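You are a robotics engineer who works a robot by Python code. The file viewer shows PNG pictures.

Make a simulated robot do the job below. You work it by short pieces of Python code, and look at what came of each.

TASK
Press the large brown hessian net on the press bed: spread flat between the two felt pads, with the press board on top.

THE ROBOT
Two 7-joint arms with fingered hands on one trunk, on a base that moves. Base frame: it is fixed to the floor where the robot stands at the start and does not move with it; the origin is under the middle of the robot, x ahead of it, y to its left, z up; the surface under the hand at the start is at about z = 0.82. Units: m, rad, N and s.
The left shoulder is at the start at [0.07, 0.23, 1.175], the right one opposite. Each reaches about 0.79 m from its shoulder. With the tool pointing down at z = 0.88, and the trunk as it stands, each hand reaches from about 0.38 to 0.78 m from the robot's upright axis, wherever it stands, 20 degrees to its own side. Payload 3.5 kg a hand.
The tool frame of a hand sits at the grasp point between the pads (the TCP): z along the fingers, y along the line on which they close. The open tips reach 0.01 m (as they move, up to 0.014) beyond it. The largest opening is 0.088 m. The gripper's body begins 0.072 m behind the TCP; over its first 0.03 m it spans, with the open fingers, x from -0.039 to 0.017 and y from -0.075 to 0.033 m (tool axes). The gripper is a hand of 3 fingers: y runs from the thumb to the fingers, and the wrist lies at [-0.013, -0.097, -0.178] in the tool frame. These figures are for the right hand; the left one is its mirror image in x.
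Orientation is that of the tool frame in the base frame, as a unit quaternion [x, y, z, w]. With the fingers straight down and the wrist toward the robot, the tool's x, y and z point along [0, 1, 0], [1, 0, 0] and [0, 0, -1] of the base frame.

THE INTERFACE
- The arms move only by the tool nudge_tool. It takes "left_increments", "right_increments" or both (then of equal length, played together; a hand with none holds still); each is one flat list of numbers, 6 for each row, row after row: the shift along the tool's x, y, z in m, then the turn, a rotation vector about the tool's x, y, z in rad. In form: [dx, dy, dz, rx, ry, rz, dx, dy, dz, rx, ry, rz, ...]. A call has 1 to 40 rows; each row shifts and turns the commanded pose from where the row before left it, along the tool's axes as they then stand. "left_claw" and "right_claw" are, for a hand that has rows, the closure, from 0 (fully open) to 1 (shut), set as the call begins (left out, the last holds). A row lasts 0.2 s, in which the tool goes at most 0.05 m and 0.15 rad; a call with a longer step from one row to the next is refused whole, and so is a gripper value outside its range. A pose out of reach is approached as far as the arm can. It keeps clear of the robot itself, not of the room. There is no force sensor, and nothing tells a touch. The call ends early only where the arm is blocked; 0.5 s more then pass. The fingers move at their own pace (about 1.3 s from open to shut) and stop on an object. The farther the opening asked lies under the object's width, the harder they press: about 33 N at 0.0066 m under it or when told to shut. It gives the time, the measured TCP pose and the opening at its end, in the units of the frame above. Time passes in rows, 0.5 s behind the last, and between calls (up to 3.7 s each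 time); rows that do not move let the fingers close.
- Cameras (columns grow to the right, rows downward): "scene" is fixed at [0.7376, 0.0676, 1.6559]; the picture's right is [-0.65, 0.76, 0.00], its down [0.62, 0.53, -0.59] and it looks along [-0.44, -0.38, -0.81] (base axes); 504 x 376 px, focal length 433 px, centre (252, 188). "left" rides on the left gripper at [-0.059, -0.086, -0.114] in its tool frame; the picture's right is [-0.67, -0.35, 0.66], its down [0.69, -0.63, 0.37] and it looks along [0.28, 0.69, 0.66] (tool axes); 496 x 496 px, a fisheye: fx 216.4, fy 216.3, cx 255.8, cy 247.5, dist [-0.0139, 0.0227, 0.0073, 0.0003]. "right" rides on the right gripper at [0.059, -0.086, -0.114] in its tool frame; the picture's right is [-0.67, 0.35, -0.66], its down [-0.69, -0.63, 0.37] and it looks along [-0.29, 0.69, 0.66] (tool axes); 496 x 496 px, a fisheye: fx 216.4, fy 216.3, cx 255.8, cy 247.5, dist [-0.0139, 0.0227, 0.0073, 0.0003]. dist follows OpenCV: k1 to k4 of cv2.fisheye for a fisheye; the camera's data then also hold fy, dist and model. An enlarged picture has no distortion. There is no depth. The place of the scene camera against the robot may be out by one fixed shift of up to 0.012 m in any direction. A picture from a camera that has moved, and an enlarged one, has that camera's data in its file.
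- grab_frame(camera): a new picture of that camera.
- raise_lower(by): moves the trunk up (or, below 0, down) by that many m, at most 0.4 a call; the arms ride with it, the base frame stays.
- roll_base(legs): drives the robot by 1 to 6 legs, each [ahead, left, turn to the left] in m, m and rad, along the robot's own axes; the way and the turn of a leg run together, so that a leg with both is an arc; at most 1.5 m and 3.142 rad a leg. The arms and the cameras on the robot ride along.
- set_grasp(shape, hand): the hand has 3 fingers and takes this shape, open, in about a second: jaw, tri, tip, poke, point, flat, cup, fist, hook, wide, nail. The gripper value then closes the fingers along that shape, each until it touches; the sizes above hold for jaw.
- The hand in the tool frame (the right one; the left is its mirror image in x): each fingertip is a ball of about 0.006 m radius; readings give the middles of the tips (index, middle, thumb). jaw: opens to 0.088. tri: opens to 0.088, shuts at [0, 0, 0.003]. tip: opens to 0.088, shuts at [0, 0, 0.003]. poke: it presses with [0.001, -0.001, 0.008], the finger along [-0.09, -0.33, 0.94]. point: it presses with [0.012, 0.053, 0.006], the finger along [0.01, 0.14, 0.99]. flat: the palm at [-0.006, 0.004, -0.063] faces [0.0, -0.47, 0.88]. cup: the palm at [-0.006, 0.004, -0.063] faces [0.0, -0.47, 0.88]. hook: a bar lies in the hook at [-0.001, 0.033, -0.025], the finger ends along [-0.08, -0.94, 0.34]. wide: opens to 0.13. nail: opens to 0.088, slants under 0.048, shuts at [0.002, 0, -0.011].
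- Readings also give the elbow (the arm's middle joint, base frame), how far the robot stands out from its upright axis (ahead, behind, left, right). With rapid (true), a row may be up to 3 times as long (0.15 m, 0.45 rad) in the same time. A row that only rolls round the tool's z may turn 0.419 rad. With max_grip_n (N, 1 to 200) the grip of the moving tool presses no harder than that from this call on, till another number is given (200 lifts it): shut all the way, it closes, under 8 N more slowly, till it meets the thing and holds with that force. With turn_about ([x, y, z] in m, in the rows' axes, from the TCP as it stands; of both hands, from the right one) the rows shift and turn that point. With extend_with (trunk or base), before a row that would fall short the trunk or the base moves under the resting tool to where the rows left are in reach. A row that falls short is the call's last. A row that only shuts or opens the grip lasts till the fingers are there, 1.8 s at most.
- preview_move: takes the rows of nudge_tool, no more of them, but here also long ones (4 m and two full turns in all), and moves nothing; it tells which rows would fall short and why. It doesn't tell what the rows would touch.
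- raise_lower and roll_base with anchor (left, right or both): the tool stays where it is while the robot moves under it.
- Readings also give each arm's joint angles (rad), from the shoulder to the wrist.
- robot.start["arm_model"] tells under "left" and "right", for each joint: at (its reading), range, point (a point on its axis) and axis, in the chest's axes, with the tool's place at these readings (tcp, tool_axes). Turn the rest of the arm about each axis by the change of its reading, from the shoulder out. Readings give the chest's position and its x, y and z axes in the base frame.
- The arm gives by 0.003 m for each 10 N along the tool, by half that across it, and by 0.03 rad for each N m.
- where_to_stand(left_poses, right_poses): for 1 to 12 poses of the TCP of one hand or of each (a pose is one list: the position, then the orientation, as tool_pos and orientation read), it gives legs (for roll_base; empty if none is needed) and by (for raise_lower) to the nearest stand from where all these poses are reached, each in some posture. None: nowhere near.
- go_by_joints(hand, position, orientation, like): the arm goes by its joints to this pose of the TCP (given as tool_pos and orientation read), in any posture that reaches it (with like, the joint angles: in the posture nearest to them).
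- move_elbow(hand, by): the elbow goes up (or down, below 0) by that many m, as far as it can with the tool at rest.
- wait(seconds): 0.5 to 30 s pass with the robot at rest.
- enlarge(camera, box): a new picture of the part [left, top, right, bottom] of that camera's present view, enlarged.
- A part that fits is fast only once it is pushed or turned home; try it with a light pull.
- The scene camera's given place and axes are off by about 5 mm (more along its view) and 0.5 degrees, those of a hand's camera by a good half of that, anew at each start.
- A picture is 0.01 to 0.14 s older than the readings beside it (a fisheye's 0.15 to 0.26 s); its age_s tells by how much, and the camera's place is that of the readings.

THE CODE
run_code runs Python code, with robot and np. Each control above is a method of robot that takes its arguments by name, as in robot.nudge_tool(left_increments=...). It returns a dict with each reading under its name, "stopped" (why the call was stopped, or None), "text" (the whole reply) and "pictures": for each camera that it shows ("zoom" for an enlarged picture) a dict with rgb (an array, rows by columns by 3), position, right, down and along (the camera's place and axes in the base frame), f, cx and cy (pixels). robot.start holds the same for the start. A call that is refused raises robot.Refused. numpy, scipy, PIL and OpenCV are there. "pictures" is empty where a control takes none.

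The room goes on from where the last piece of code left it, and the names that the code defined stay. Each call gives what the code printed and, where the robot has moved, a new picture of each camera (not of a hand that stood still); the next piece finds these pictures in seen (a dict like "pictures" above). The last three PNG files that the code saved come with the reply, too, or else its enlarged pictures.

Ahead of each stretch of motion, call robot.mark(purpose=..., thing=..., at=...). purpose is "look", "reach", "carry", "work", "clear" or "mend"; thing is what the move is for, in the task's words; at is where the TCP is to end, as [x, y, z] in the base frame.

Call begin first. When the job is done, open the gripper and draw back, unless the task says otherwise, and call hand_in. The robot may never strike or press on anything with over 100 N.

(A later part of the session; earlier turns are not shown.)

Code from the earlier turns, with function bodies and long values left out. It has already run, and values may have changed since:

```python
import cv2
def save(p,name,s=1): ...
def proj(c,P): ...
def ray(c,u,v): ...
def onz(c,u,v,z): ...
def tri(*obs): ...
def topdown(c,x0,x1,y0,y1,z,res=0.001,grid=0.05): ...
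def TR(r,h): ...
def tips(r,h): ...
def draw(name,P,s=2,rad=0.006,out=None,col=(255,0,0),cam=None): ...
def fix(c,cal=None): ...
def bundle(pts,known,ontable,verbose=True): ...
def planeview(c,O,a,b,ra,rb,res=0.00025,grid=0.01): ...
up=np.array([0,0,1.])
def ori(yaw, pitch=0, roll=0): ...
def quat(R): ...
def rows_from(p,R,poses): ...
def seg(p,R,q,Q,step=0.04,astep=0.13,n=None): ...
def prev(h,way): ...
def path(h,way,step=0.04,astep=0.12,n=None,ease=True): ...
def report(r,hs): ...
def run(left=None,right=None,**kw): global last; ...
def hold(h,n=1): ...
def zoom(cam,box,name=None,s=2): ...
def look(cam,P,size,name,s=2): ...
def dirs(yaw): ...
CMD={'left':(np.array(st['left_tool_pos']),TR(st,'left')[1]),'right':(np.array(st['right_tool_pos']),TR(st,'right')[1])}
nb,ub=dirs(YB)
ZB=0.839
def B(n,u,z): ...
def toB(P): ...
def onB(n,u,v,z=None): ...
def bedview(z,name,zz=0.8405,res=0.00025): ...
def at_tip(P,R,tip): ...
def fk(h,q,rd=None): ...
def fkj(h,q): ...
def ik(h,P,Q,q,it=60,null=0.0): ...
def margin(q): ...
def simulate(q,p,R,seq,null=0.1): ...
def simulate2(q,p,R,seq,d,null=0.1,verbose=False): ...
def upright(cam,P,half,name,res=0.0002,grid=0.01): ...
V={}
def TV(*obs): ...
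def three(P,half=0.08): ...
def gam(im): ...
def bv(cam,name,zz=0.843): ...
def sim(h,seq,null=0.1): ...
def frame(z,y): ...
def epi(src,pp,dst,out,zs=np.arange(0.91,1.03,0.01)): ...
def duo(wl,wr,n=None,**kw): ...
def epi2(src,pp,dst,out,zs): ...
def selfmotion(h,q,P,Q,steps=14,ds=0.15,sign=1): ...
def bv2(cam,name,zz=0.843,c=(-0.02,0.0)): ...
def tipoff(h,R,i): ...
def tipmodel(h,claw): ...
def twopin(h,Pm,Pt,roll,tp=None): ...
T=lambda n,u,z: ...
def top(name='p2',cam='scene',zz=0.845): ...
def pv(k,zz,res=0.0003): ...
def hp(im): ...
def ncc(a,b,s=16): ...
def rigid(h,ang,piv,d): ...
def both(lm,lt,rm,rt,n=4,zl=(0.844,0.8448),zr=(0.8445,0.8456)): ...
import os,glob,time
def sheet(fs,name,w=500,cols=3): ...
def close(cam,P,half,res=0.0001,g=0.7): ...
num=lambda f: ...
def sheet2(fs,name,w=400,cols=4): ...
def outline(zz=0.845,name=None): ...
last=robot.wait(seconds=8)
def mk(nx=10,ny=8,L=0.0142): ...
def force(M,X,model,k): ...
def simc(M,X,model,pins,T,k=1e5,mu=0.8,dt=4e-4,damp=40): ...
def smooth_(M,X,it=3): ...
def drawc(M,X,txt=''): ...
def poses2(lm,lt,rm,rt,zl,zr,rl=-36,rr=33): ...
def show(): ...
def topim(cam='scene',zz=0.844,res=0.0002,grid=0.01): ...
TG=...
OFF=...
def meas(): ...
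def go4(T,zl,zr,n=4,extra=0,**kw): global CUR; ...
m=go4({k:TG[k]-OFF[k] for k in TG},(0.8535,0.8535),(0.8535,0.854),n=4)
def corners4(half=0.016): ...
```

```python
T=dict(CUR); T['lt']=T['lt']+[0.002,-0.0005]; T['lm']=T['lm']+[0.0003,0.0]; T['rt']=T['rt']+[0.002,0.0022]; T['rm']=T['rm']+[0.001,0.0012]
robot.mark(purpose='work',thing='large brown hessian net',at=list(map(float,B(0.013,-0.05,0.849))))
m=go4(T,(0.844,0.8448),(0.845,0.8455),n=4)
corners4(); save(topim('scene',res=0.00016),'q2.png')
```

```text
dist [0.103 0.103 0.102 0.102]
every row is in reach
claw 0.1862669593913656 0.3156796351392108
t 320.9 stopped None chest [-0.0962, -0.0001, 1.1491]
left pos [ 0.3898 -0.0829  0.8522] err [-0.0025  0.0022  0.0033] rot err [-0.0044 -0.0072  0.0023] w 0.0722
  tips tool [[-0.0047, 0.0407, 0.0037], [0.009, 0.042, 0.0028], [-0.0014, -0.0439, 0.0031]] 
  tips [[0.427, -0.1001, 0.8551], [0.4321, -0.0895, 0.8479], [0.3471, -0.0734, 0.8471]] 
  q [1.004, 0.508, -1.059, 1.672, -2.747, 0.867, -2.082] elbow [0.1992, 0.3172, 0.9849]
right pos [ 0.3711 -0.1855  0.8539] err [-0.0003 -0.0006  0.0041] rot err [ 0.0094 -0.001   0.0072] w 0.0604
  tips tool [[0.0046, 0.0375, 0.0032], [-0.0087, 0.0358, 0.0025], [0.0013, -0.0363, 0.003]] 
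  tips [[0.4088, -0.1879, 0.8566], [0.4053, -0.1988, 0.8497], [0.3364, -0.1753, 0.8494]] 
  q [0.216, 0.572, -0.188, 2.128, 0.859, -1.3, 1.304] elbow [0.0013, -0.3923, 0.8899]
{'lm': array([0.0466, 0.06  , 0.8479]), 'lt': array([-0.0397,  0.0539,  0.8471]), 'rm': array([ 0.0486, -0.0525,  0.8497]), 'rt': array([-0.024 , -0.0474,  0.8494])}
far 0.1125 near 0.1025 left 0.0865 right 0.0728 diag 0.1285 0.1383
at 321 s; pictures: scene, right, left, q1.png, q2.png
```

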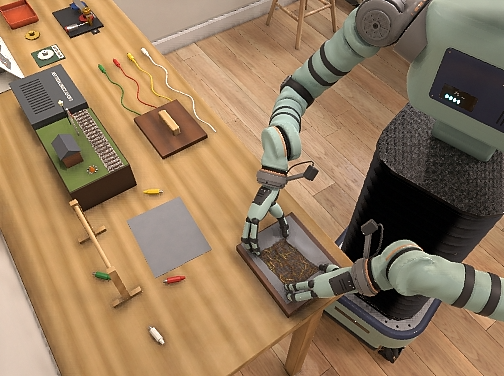

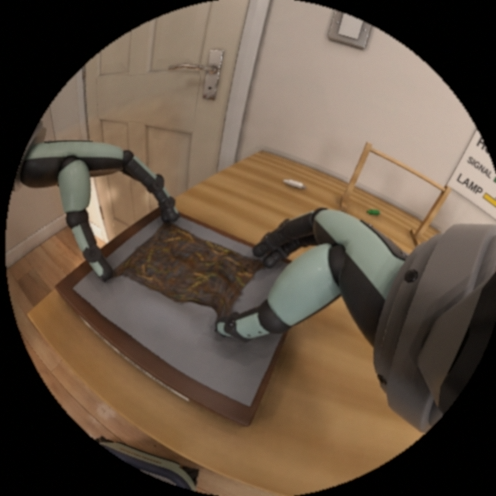

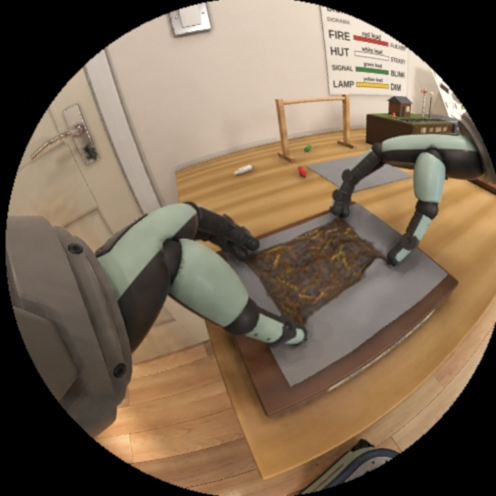

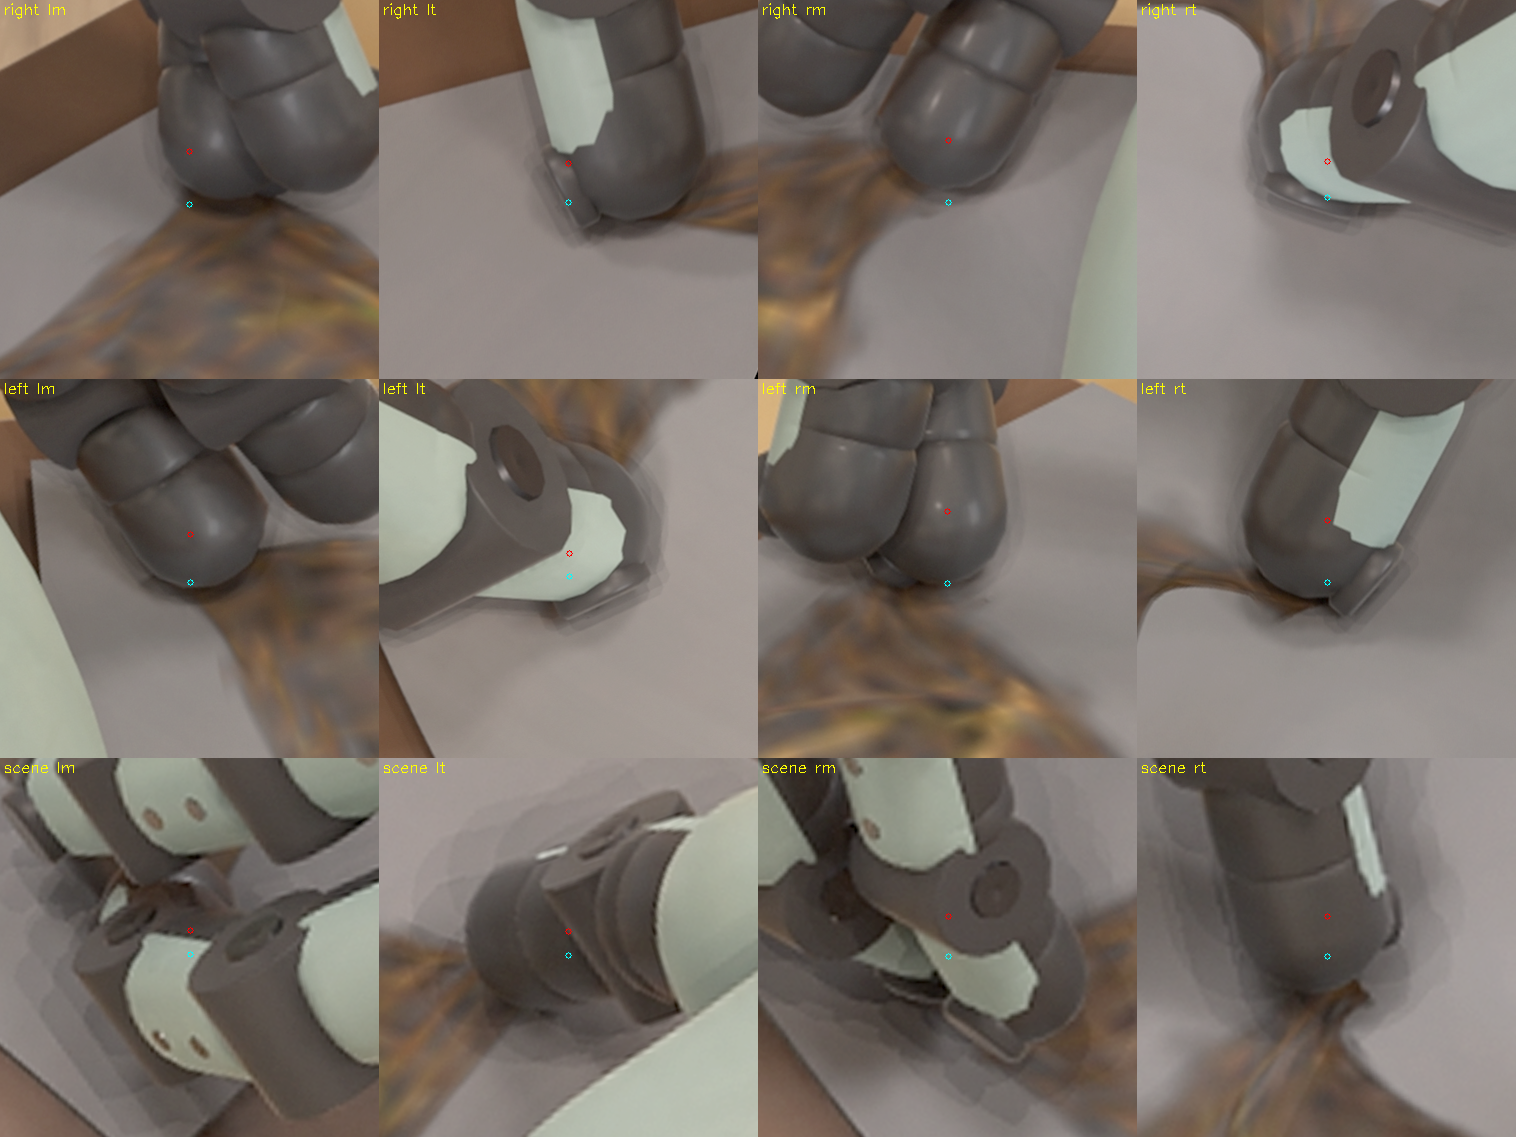

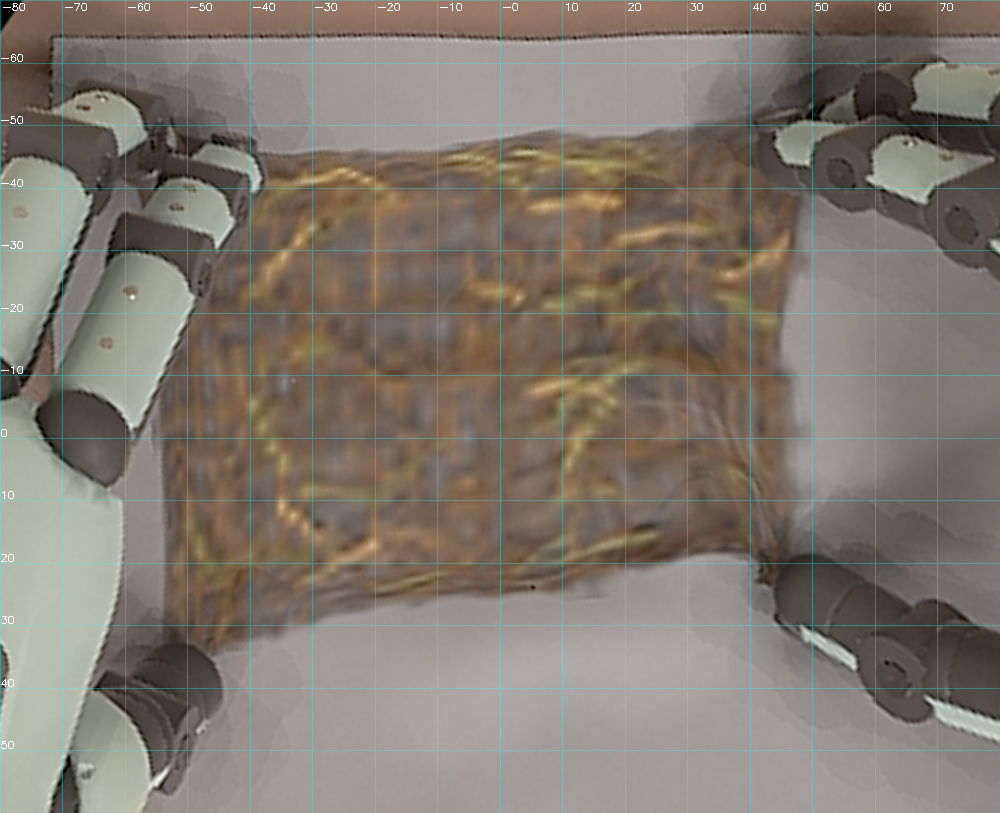

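```python
T0=dict(CUR); T1=dict(lm=np.array([0.0496,0.0595]),lt=np.array([-0.0352,0.058]),rm=np.array([0.0485,-0.0555]),rt=np.array([-0.0355,-0.058]))
ZL_,ZR_=(0.844,0.8448),(0.8445,0.8452)
robot.mark(purpose='work',thing='large brown hessian net',at=list(map(float,B(0.007,-0.055,0.849))))
for w_ in (0.5,1.0):
    m=go4({k:T0[k]+(T1[k]-T0[k])*w_ for k in T0},ZL_,ZR_,n=2)
save(topim('scene',res=0.00016),'q2.png'); _=outline()
```

```text
dist [0.104 0.106]
every row is in reach
claw 0.18501799775339306 0.2549829571985293
t 321.8 stopped None chest [-0.0963, -0.0003, 1.1491]
left pos [ 0.3893 -0.083   0.8525] err [-0.0032  0.0009  0.0036] rot err [-0.0037 -0.0045  0.0061] w 0.073
  tips tool [[-0.0047, 0.0407, 0.0037], [0.009, 0.042, 0.0028], [-0.0013, -0.0422, 0.0023]] 
  tips [[0.4264, -0.1006, 0.8553], [0.4315, -0.09, 0.8481], [0.3484, -0.073, 0.8483]] 
  q [1.011, 0.513, -1.063, 1.669, -2.724, 0.857, -2.096] elbow [0.2014, 0.3182, 0.9868]
right pos [ 0.3685 -0.1872  0.852 ] err [0.001  0.     0.0027] rot err [ 0.0037 -0.0078 -0.0068] w 0.0657
  tips tool [[0.0048, 0.0386, 0.0026], [-0.0077, 0.0382, 0.0027], [0.0027, -0.0357, 0.0035]] 
  tips [[0.4073, -0.189, 0.8554], [0.4055, -0.1993, 0.8485], [0.3344, -0.1765, 0.8478]] 
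  q [0.213, 0.592, -0.188, 2.128, 0.887, -1.285, 1.276] elbow [0.0005, -0.3987, 0.8928]
{'lm': array([0.0462, 0.0593, 0.8481]), 'lt': array([-0.0385,  0.0546,  0.8483]), 'rm': array([ 0.0489, -0.0529,  0.8485]), 'rt': array([-0.0256, -0.0491,  0.8478])}
far 0.1123 near 0.1044 left 0.0848 right 0.0746 diag 0.13 0.1385
dist [0.109 0.111]
every row is in reach
claw 0.18358387442028679 0.19273294507619373
t 322.7 stopped None chest [-0.0958, 0.0002, 1.1489]
left pos [ 0.391  -0.082   0.8523] err [-0.0017  0.0007  0.0034] rot err [-0.0035 -0.001   0.0033] w 0.0717
  tips tool [[-0.005, 0.0404, 0.0053], [0.008, 0.042, 0.0031], [-0.0027, -0.0416, 0.0026]] 
  tips [[0.4272, -0.1013, 0.8539], [0.4328, -0.0907, 0.8481], [0.3504, -0.0728, 0.8488]] 
  q [1.018, 0.52, -1.068, 1.66, -2.684, 0.838, -2.119] elbow [0.1991, 0.3215, 0.9899]
right pos [ 0.3634 -0.1902  0.8523] err [-0.0002 -0.0006  0.0031] rot err [-0.     -0.0031 -0.0001] w 0.0742
  tips tool [[0.0052, 0.0409, 0.0028], [-0.0098, 0.043, 0.0034], [-0.0005, -0.0449, 0.0027]] 
  tips [[0.4046, -0.1904, 0.8556], [0.4055, -0.2029, 0.8471], [0.3194, -0.1826, 0.8466]] 
  q [0.209, 0.625, -0.185, 2.129, 0.939, -1.271, 1.241] elbow [0.0009, -0.407, 0.8979]
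{'lm': array([0.0475, 0.059 , 0.8481]), 'lt': array([-0.0366,  0.0553,  0.8488]), 'rm': array([ 0.0498, -0.0564,  0.8471]), 'rt': array([-0.0386, -0.0588,  0.8466])}
far 0.1155 near 0.1141 left 0.0843 right 0.0884 diag 0.1459 0.1413
n extents at u=30,15,0,-15,-30: [(np.float64(0.0474), np.float64(-0.058)), (np.float64(0.047), np.float64(-0.0264)), (np.float64(0.0482), np.float64(-0.0264)), (np.float64(0.048), np.float64(-0.0232)), (np.float64(0.0482), np.float64(-0.0196))]
u extents at n=20,5,-10: [(np.float64(0.0508), np.float64(-0.0474)), (np.float64(0.0546), np.float64(-0.048)), (np.float64(0.0548), np.float64(-0.0486))]
at 323 s; pictures: scene, right, q2.png
```

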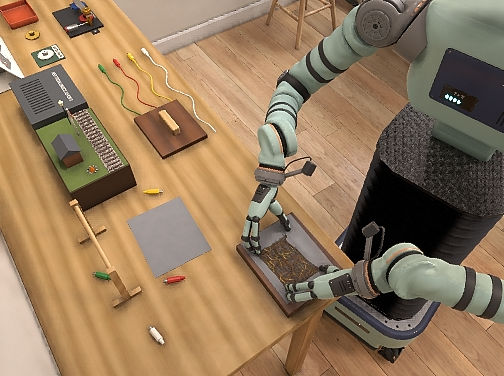

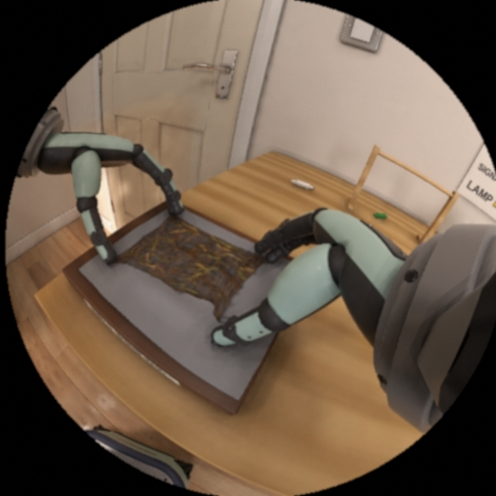

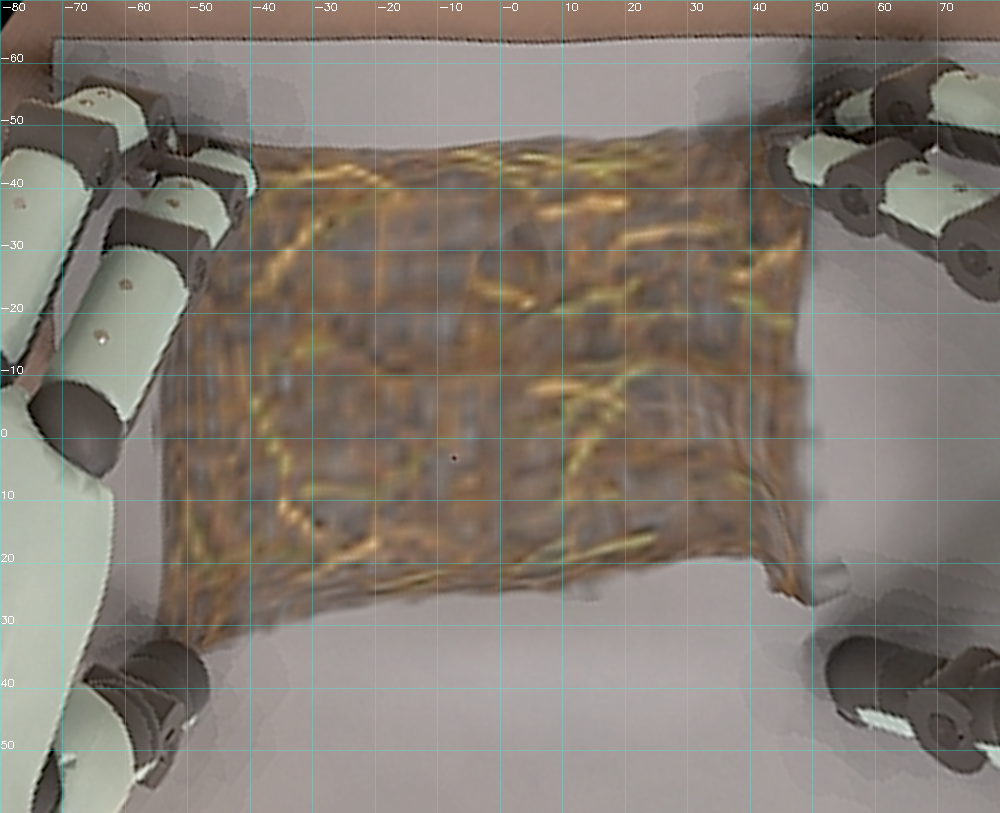

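```python
def go1(h,pm,pt,z,roll,n=3,pre=None,extra=0,claw=True):
    P,R_,c,_=twopin(h,(*pm,z[0]),(*pt,z[1]),roll); way=(pre or [])+[(P,R_)]
    ps=path(h,way,n=n); t=robot.preview_move(**{h+'_increments':rows_from(*CMD[h],ps)})['text']; assert t.startswith('every row'),t
    kw={h+'_claw':float(np.clip(c,0,1))} if claw else {}
    run(**{h:ps+[ps[-1]]*extra},max_grip_n=1,**kw); k=h[0]; CUR[k+'m']=np.array(pm); CUR[k+'t']=np.array(pt); m=meas(); print('claw',round(c,3),{q:m[q] for q in (k+'m',k+'t')}); return m
def lift1(h,ease=(0,0),dz=0.012):
    p,R_=CMD[h]; e=ease[0]*nb+ease[1]*ub
    run(**{h:[(p+0.6*e+0.001*up,R_),(p+e+0.003*up,R_),(p+e+0.007*up,R_),(p+e+dz*up,R_)]})
robot.mark(purpose='mend',thing='large brown hessian net',at=list(map(float,B(0.007,-0.046,0.857))))
lift1('right',(0,0.004))
m=go1('right',(0.021,-0.046),(-0.009,-0.0465),(0.855,0.855),33,n=4,extra=1)
save(topim('left',res=0.00016),'q1.png'); save(topim('scene',res=0.00016),'q2.png')
```

```text
t 324.0 stopped None chest [-0.0962, -0.0012, 1.1484]
right pos [ 0.3664 -0.1871  0.8597] err [ 0.0018 -0.0014 -0.0015] rot err [-0.0032 -0.0033  0.0012] w 0.0721
  tips tool [[0.0052, 0.0409, 0.0028], [-0.0084, 0.0399, 0.0036], [0.0003, -0.0426, 0.0035]] 
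  tips [[0.4076, -0.1872, 0.8631], [0.4056, -0.198, 0.855], [0.3249, -0.1788, 0.8539]] 
  q [0.229, 0.627, -0.187, 2.143, 0.949, -1.309, 1.271] elbow [0.0056, -0.4059, 0.897]
t 325.5 stopped None chest [-0.0961, -0.0013, 1.1479]
right pos [ 0.3663 -0.1802  0.8589] err [ 0.0016 -0.0003 -0.0013] rot err [ 0.004  -0.0038  0.0018] w 0.0181
  tips tool [[0.005, 0.0135, 0.0026], [-0.0085, 0.0129, 0.0034], [0.0, -0.0183, 0.0033]] 
  tips [[0.3793, -0.1743, 0.862], [0.3805, -0.1851, 0.854], [0.3488, -0.1788, 0.8527]] 
  q [0.206, 0.668, -0.19, 2.098, 1.03, -1.079, 0.956] elbow [0.0007, -0.4221, 0.9069]
claw 0.837 {'rm': array([ 0.0211, -0.0456,  0.854 ]), 'rt': array([-0.0111, -0.0477,  0.8527])}
at 325 s; pictures: scene, right, q1.png, q2.png
```

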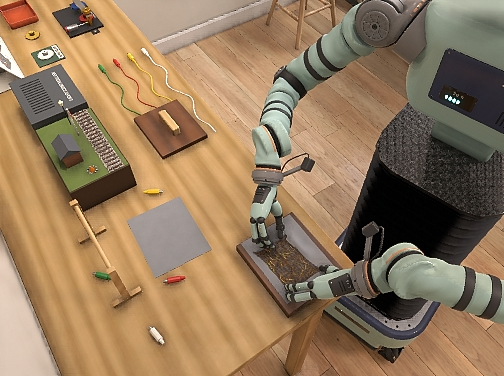

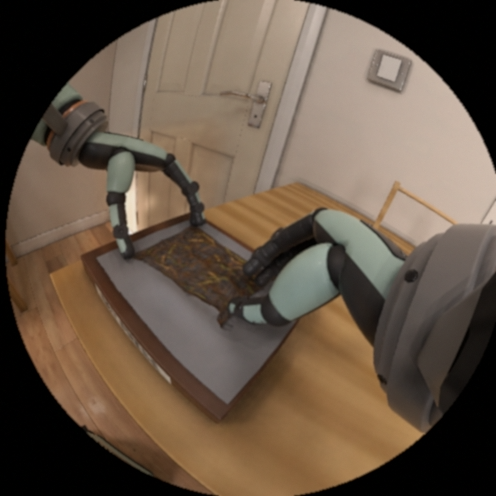

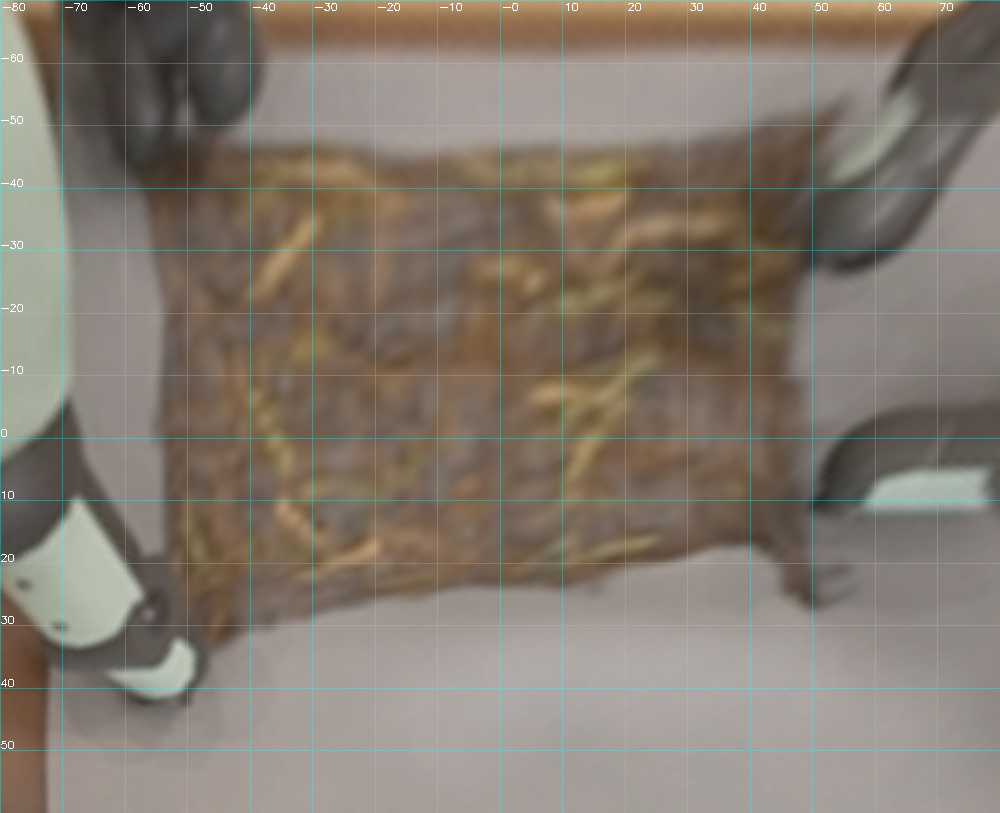

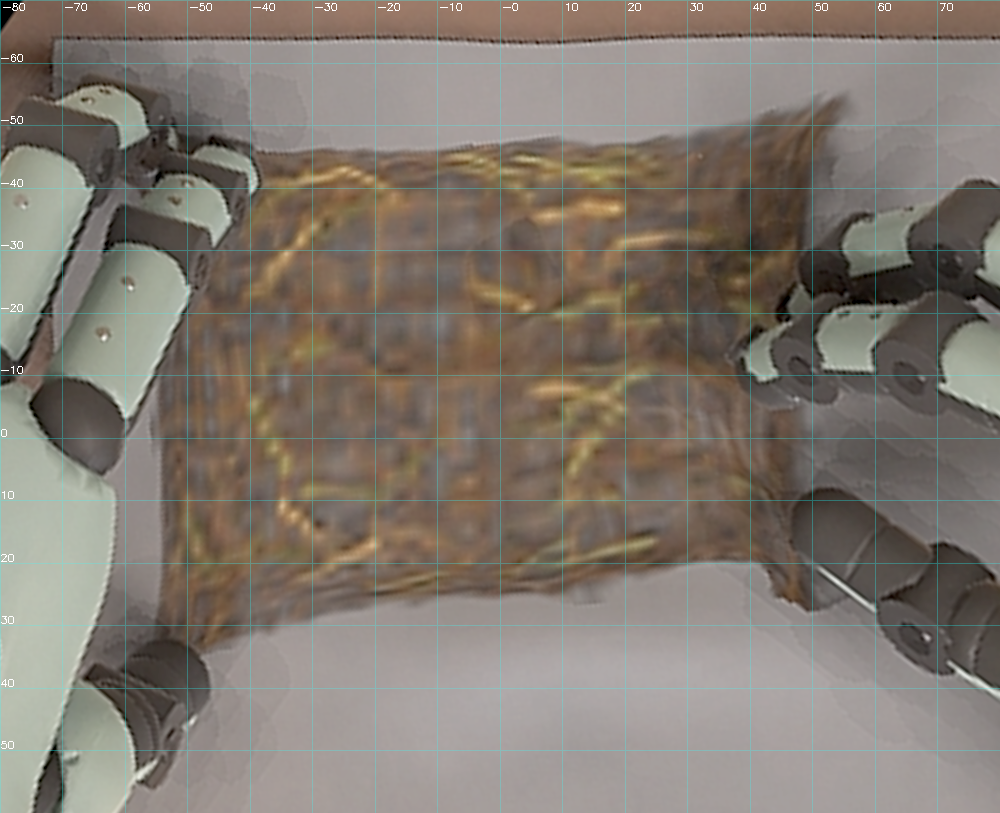

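```python
robot.mark(purpose='work',thing='large brown hessian net',at=list(map(float,B(0.006,-0.058,0.849))))
Pa,Ra,c,_=twopin('right',(0.021,-0.0455,0.8450),(-0.009,-0.045,0.8462),33)
Pb=Pa-0.015*ub
ps=path('right',[(Pa,Ra)],n=3); p0=ps[-1][0]; ps+=[(Pa,Ra)]+[(Pa+(Pb-Pa)*w_,Ra) for w_ in (0.2,0.45,0.7,0.9,1.0)]
run(right=ps); print(meas())
save(topim('left',res=0.00016),'q1.png'); save(topim('scene',res=0.00016),'q2.png')
```

```text
t 327.8 stopped None chest [-0.096, 0.001, 1.1482]
right pos [ 0.3641 -0.1912  0.8535] err [0.0027 0.0022 0.0027] rot err [ 0.0084 -0.0132  0.0065] w 0.0147
  tips tool [[0.005, 0.0135, 0.0026], [-0.0098, 0.0128, 0.0031], [0.0002, -0.0144, 0.0025]] 
  tips [[0.3774, -0.1856, 0.8562], [0.378, -0.1977, 0.8476], [0.3502, -0.1896, 0.8493]] 
  q [0.187, 0.684, -0.176, 2.091, 1.044, -1.084, 0.979] elbow [-0.0044, -0.4221, 0.91]
{'lm': array([0.0473, 0.0589, 0.848 ]), 'lt': array([-0.0361,  0.0547,  0.8486]), 'rm': array([ 0.0219, -0.0584,  0.8476]), 'rt': array([-0.007 , -0.0577,  0.8493])}
at 328 s; pictures: scene, right, q1.png, q2.png
```

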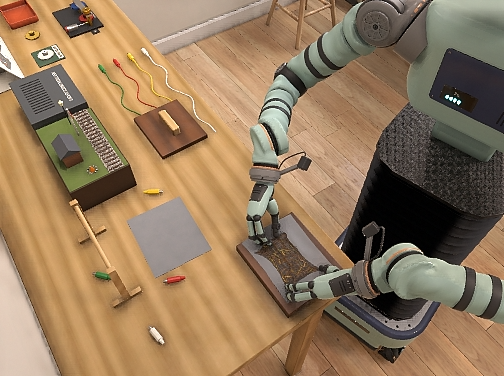

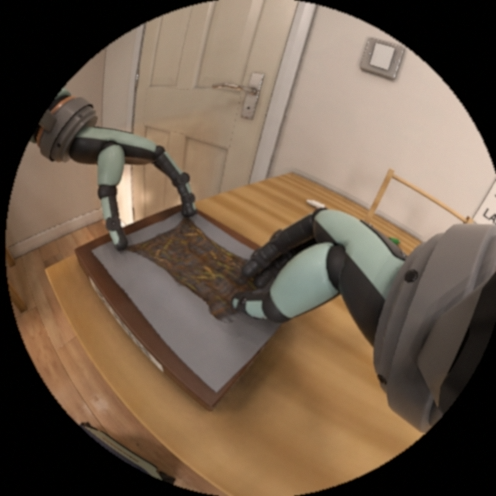

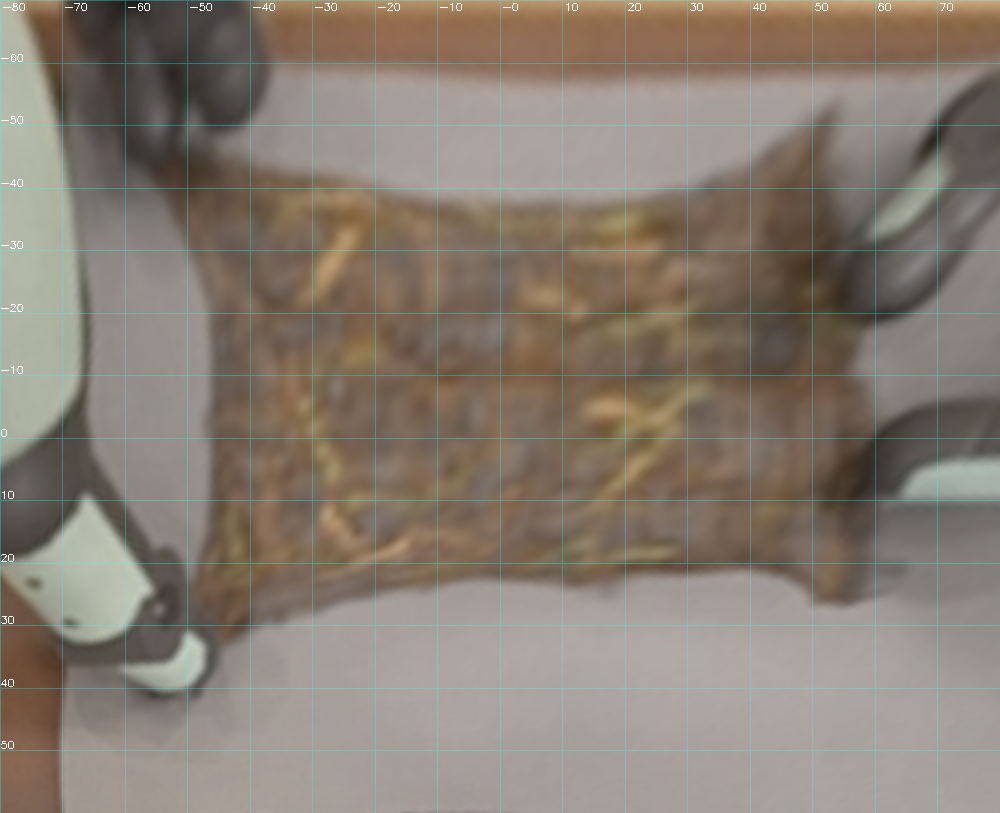

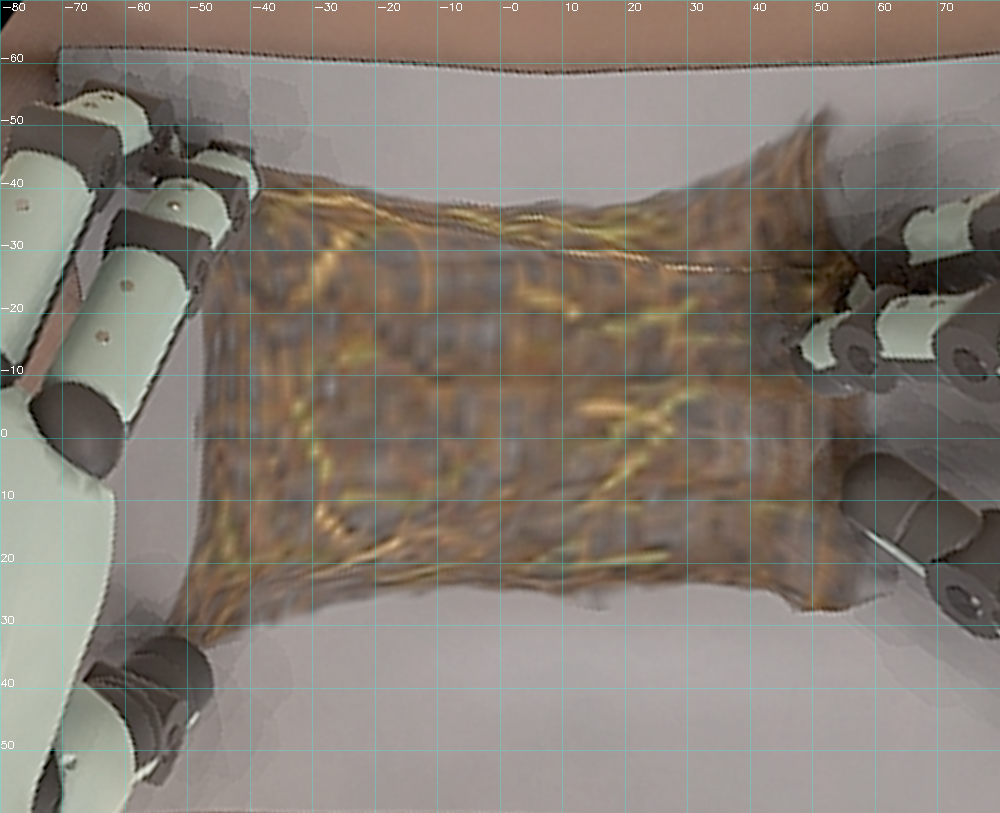

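```python
robot.mark(purpose='clear',thing='large brown hessian net',at=list(map(float,B(0.006,-0.05,0.862))))
p,R_=CMD['right']
run(right=[(p+ub*e_+up*z_,R_) for e_,z_ in ((0.003,0),(0.007,0),(0.0105,0.001),(0.0115,0.004),(0.011,0.009),(0.007,0.016),(0.002,0.02))])
print(meas()); save(topim('left',res=0.00016),'q1.png'); save(topim('scene',res=0.00016),'q2.png')
```

```text
t 329.7 stopped None chest [-0.0961, -0.0003, 1.1484]
right pos [ 0.3632 -0.1904  0.8706] err [ 0.0013  0.001  -0.0002] rot err [ 0.0017 -0.0071  0.0004] w 0.013
  tips tool [[0.005, 0.0135, 0.0026], [-0.0098, 0.0128, 0.0031], [0.0, -0.014, 0.0031]] 
  tips [[0.3765, -0.1849, 0.8732], [0.377, -0.197, 0.8647], [0.3498, -0.1886, 0.8659]] 
  q [0.215, 0.703, -0.168, 2.129, 1.063, -1.152, 1.049] elbow [0.0023, -0.4279, 0.9123]
{'lm': array([0.0472, 0.0583, 0.8474]), 'lt': array([-0.0362,  0.0544,  0.849 ]), 'rm': array([ 0.0208, -0.058 ,  0.8647]), 'rt': array([-0.0077, -0.0568,  0.8659])}
at 330 s; pictures: scene, right, q1.png, q2.png
```

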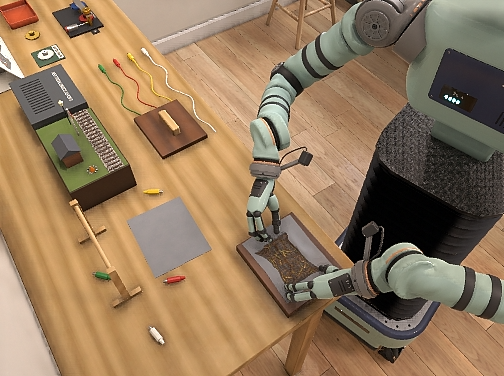

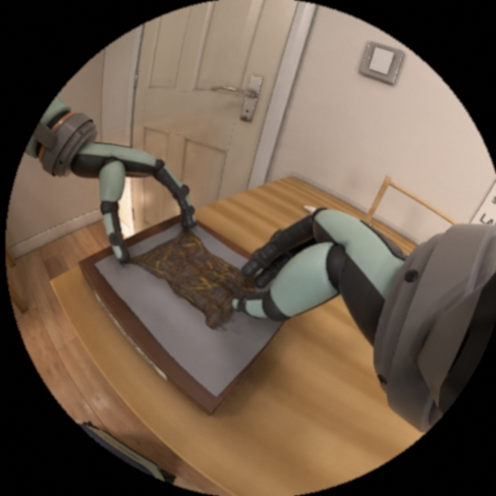

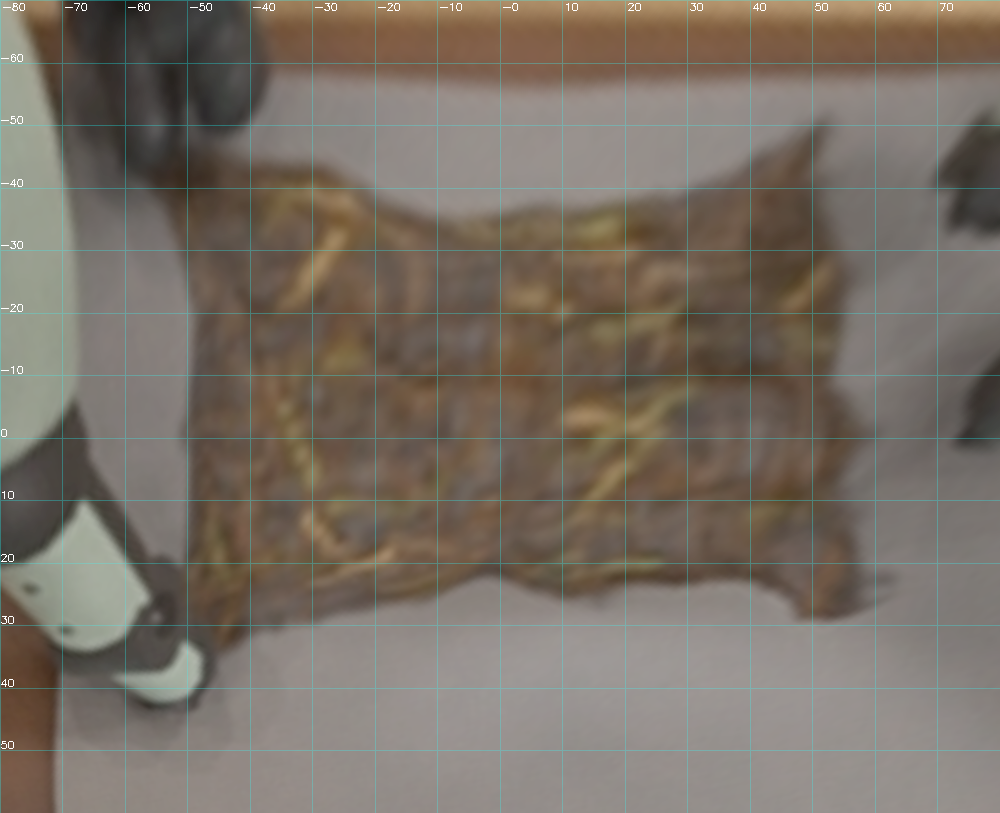

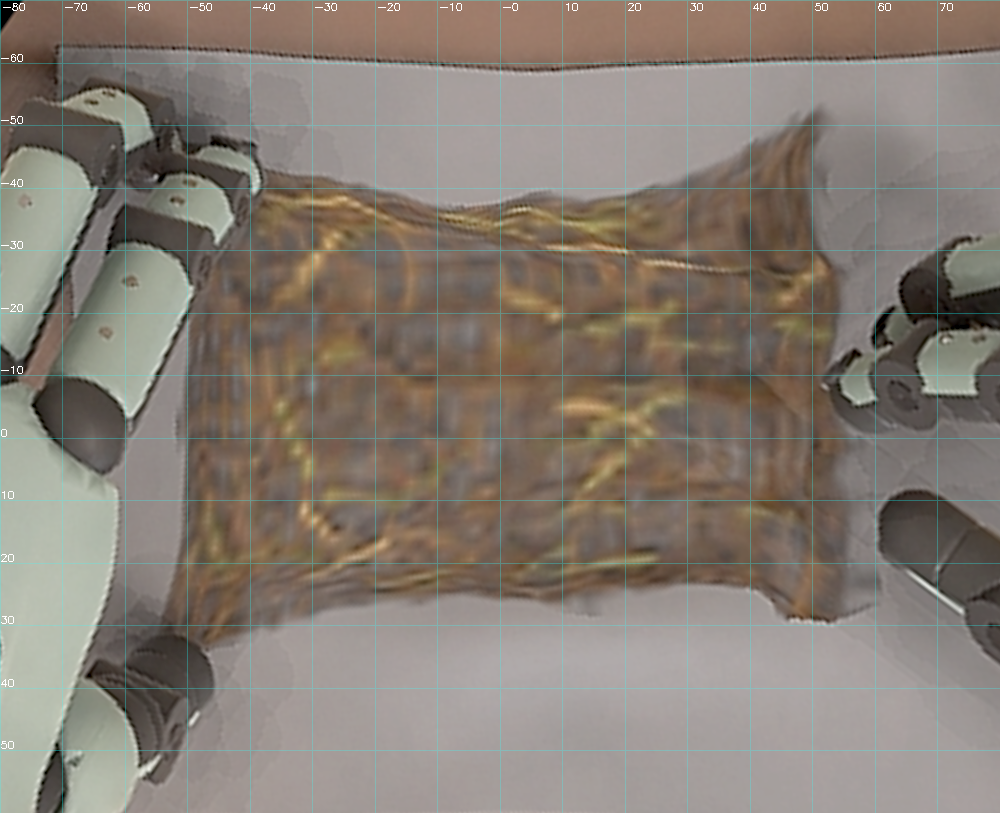

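```python
top('q1',zz=0.842)
upright('right',B(0.01,0,0.844),0.09,'a',res=0.0002); upright('left',B(0.01,-0.01,0.844),0.09,'b',res=0.0002)
```

```text
at 330 s; pictures: q1.png, a.png, b.png
```

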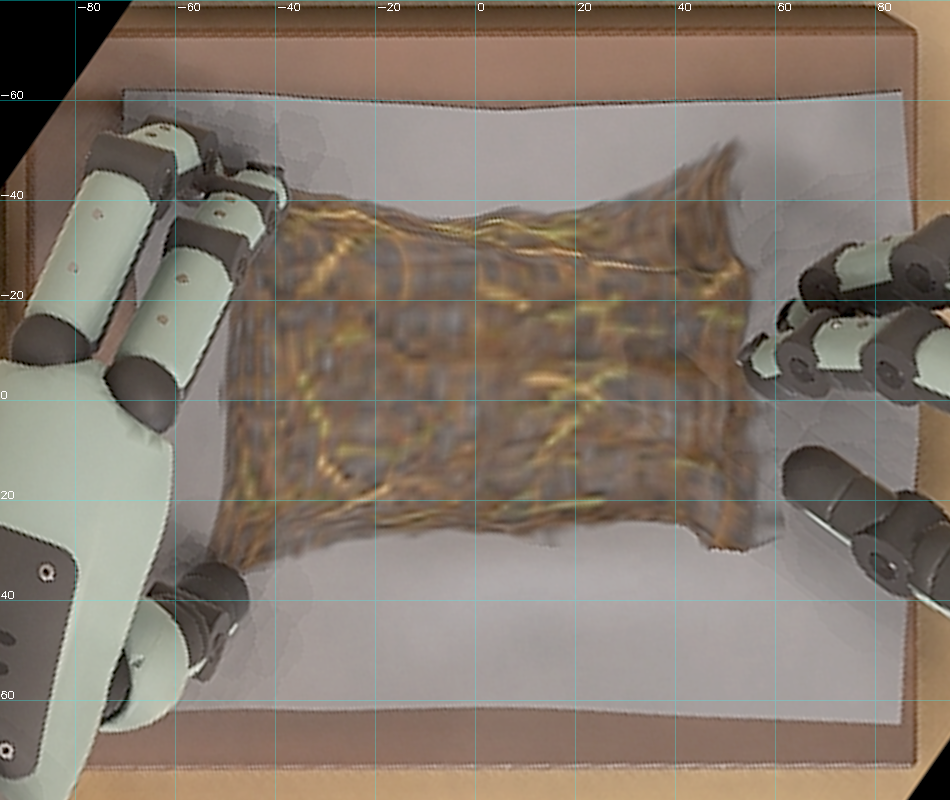

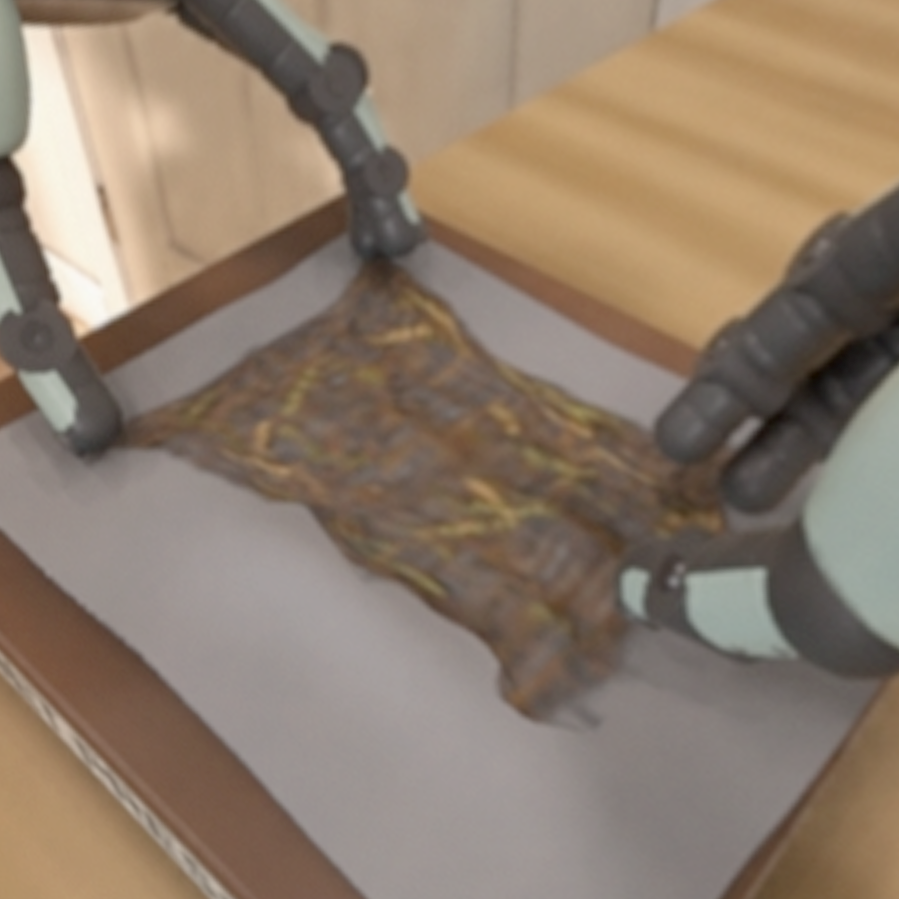

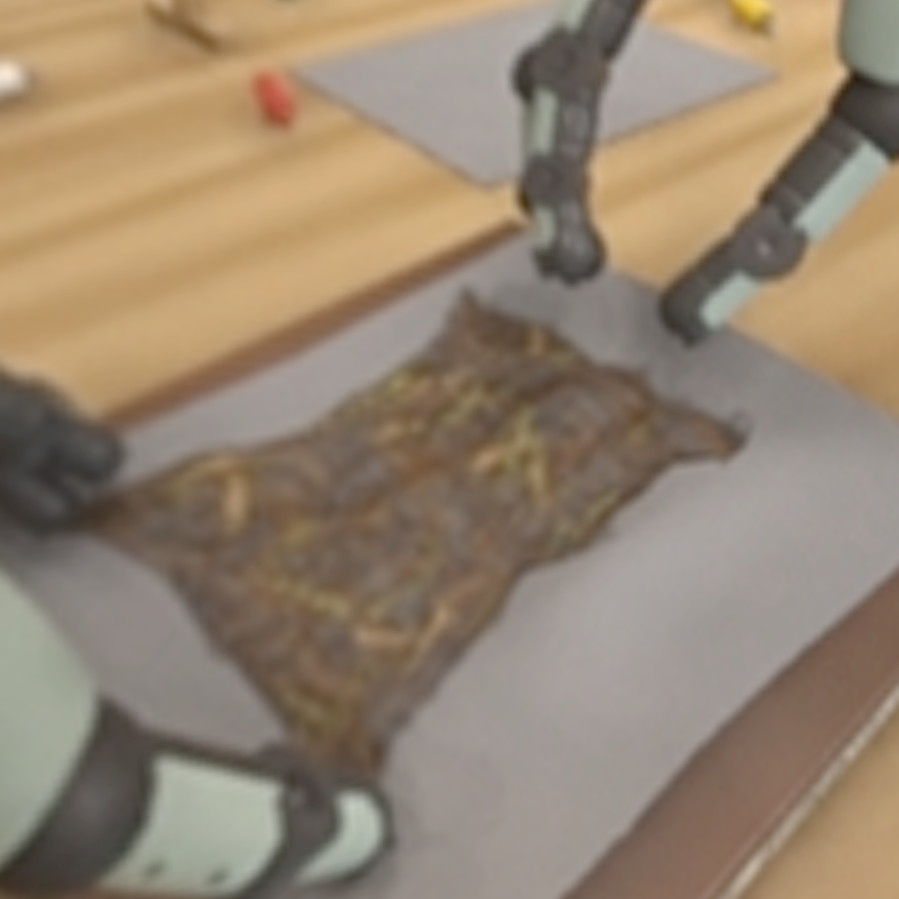

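```python
robot.mark(purpose='mend',thing='large brown hessian net',at=list(map(float,B(0.013,-0.054,0.857))))
m=go1('right',(0.0490,-0.0500),(-0.0255,-0.0570),(0.854,0.8545),33,n=5,extra=1)
corners4(); save(topim('scene',res=0.00016),'q2.png')
```

```text
t 331.1 stopped None chest [-0.0961, -0.0002, 1.1484]
right pos [ 0.3696 -0.1875  0.8598] err [0.0003 0.0004 0.001 ] rot err [ 0.0066 -0.001   0.0016] w 0.0641
  tips tool [[0.0056, 0.0361, 0.0038], [-0.0102, 0.0361, 0.0039], [-0.0005, -0.0385, 0.003]] 
  tips [[0.406, -0.1833, 0.8625], [0.4057, -0.1964, 0.8537], [0.3316, -0.1836, 0.8541]] 
  q [0.25, 0.672, -0.194, 2.094, 1.037, -1.232, 1.164] elbow [0.0113, -0.4187, 0.9082]
claw 0.301 {'rm': array([ 0.0484, -0.0501,  0.8537]), 'rt': array([-0.0265, -0.0566,  0.8541])}
at 331 s; pictures: scene, right, q1.png, q2.png
```

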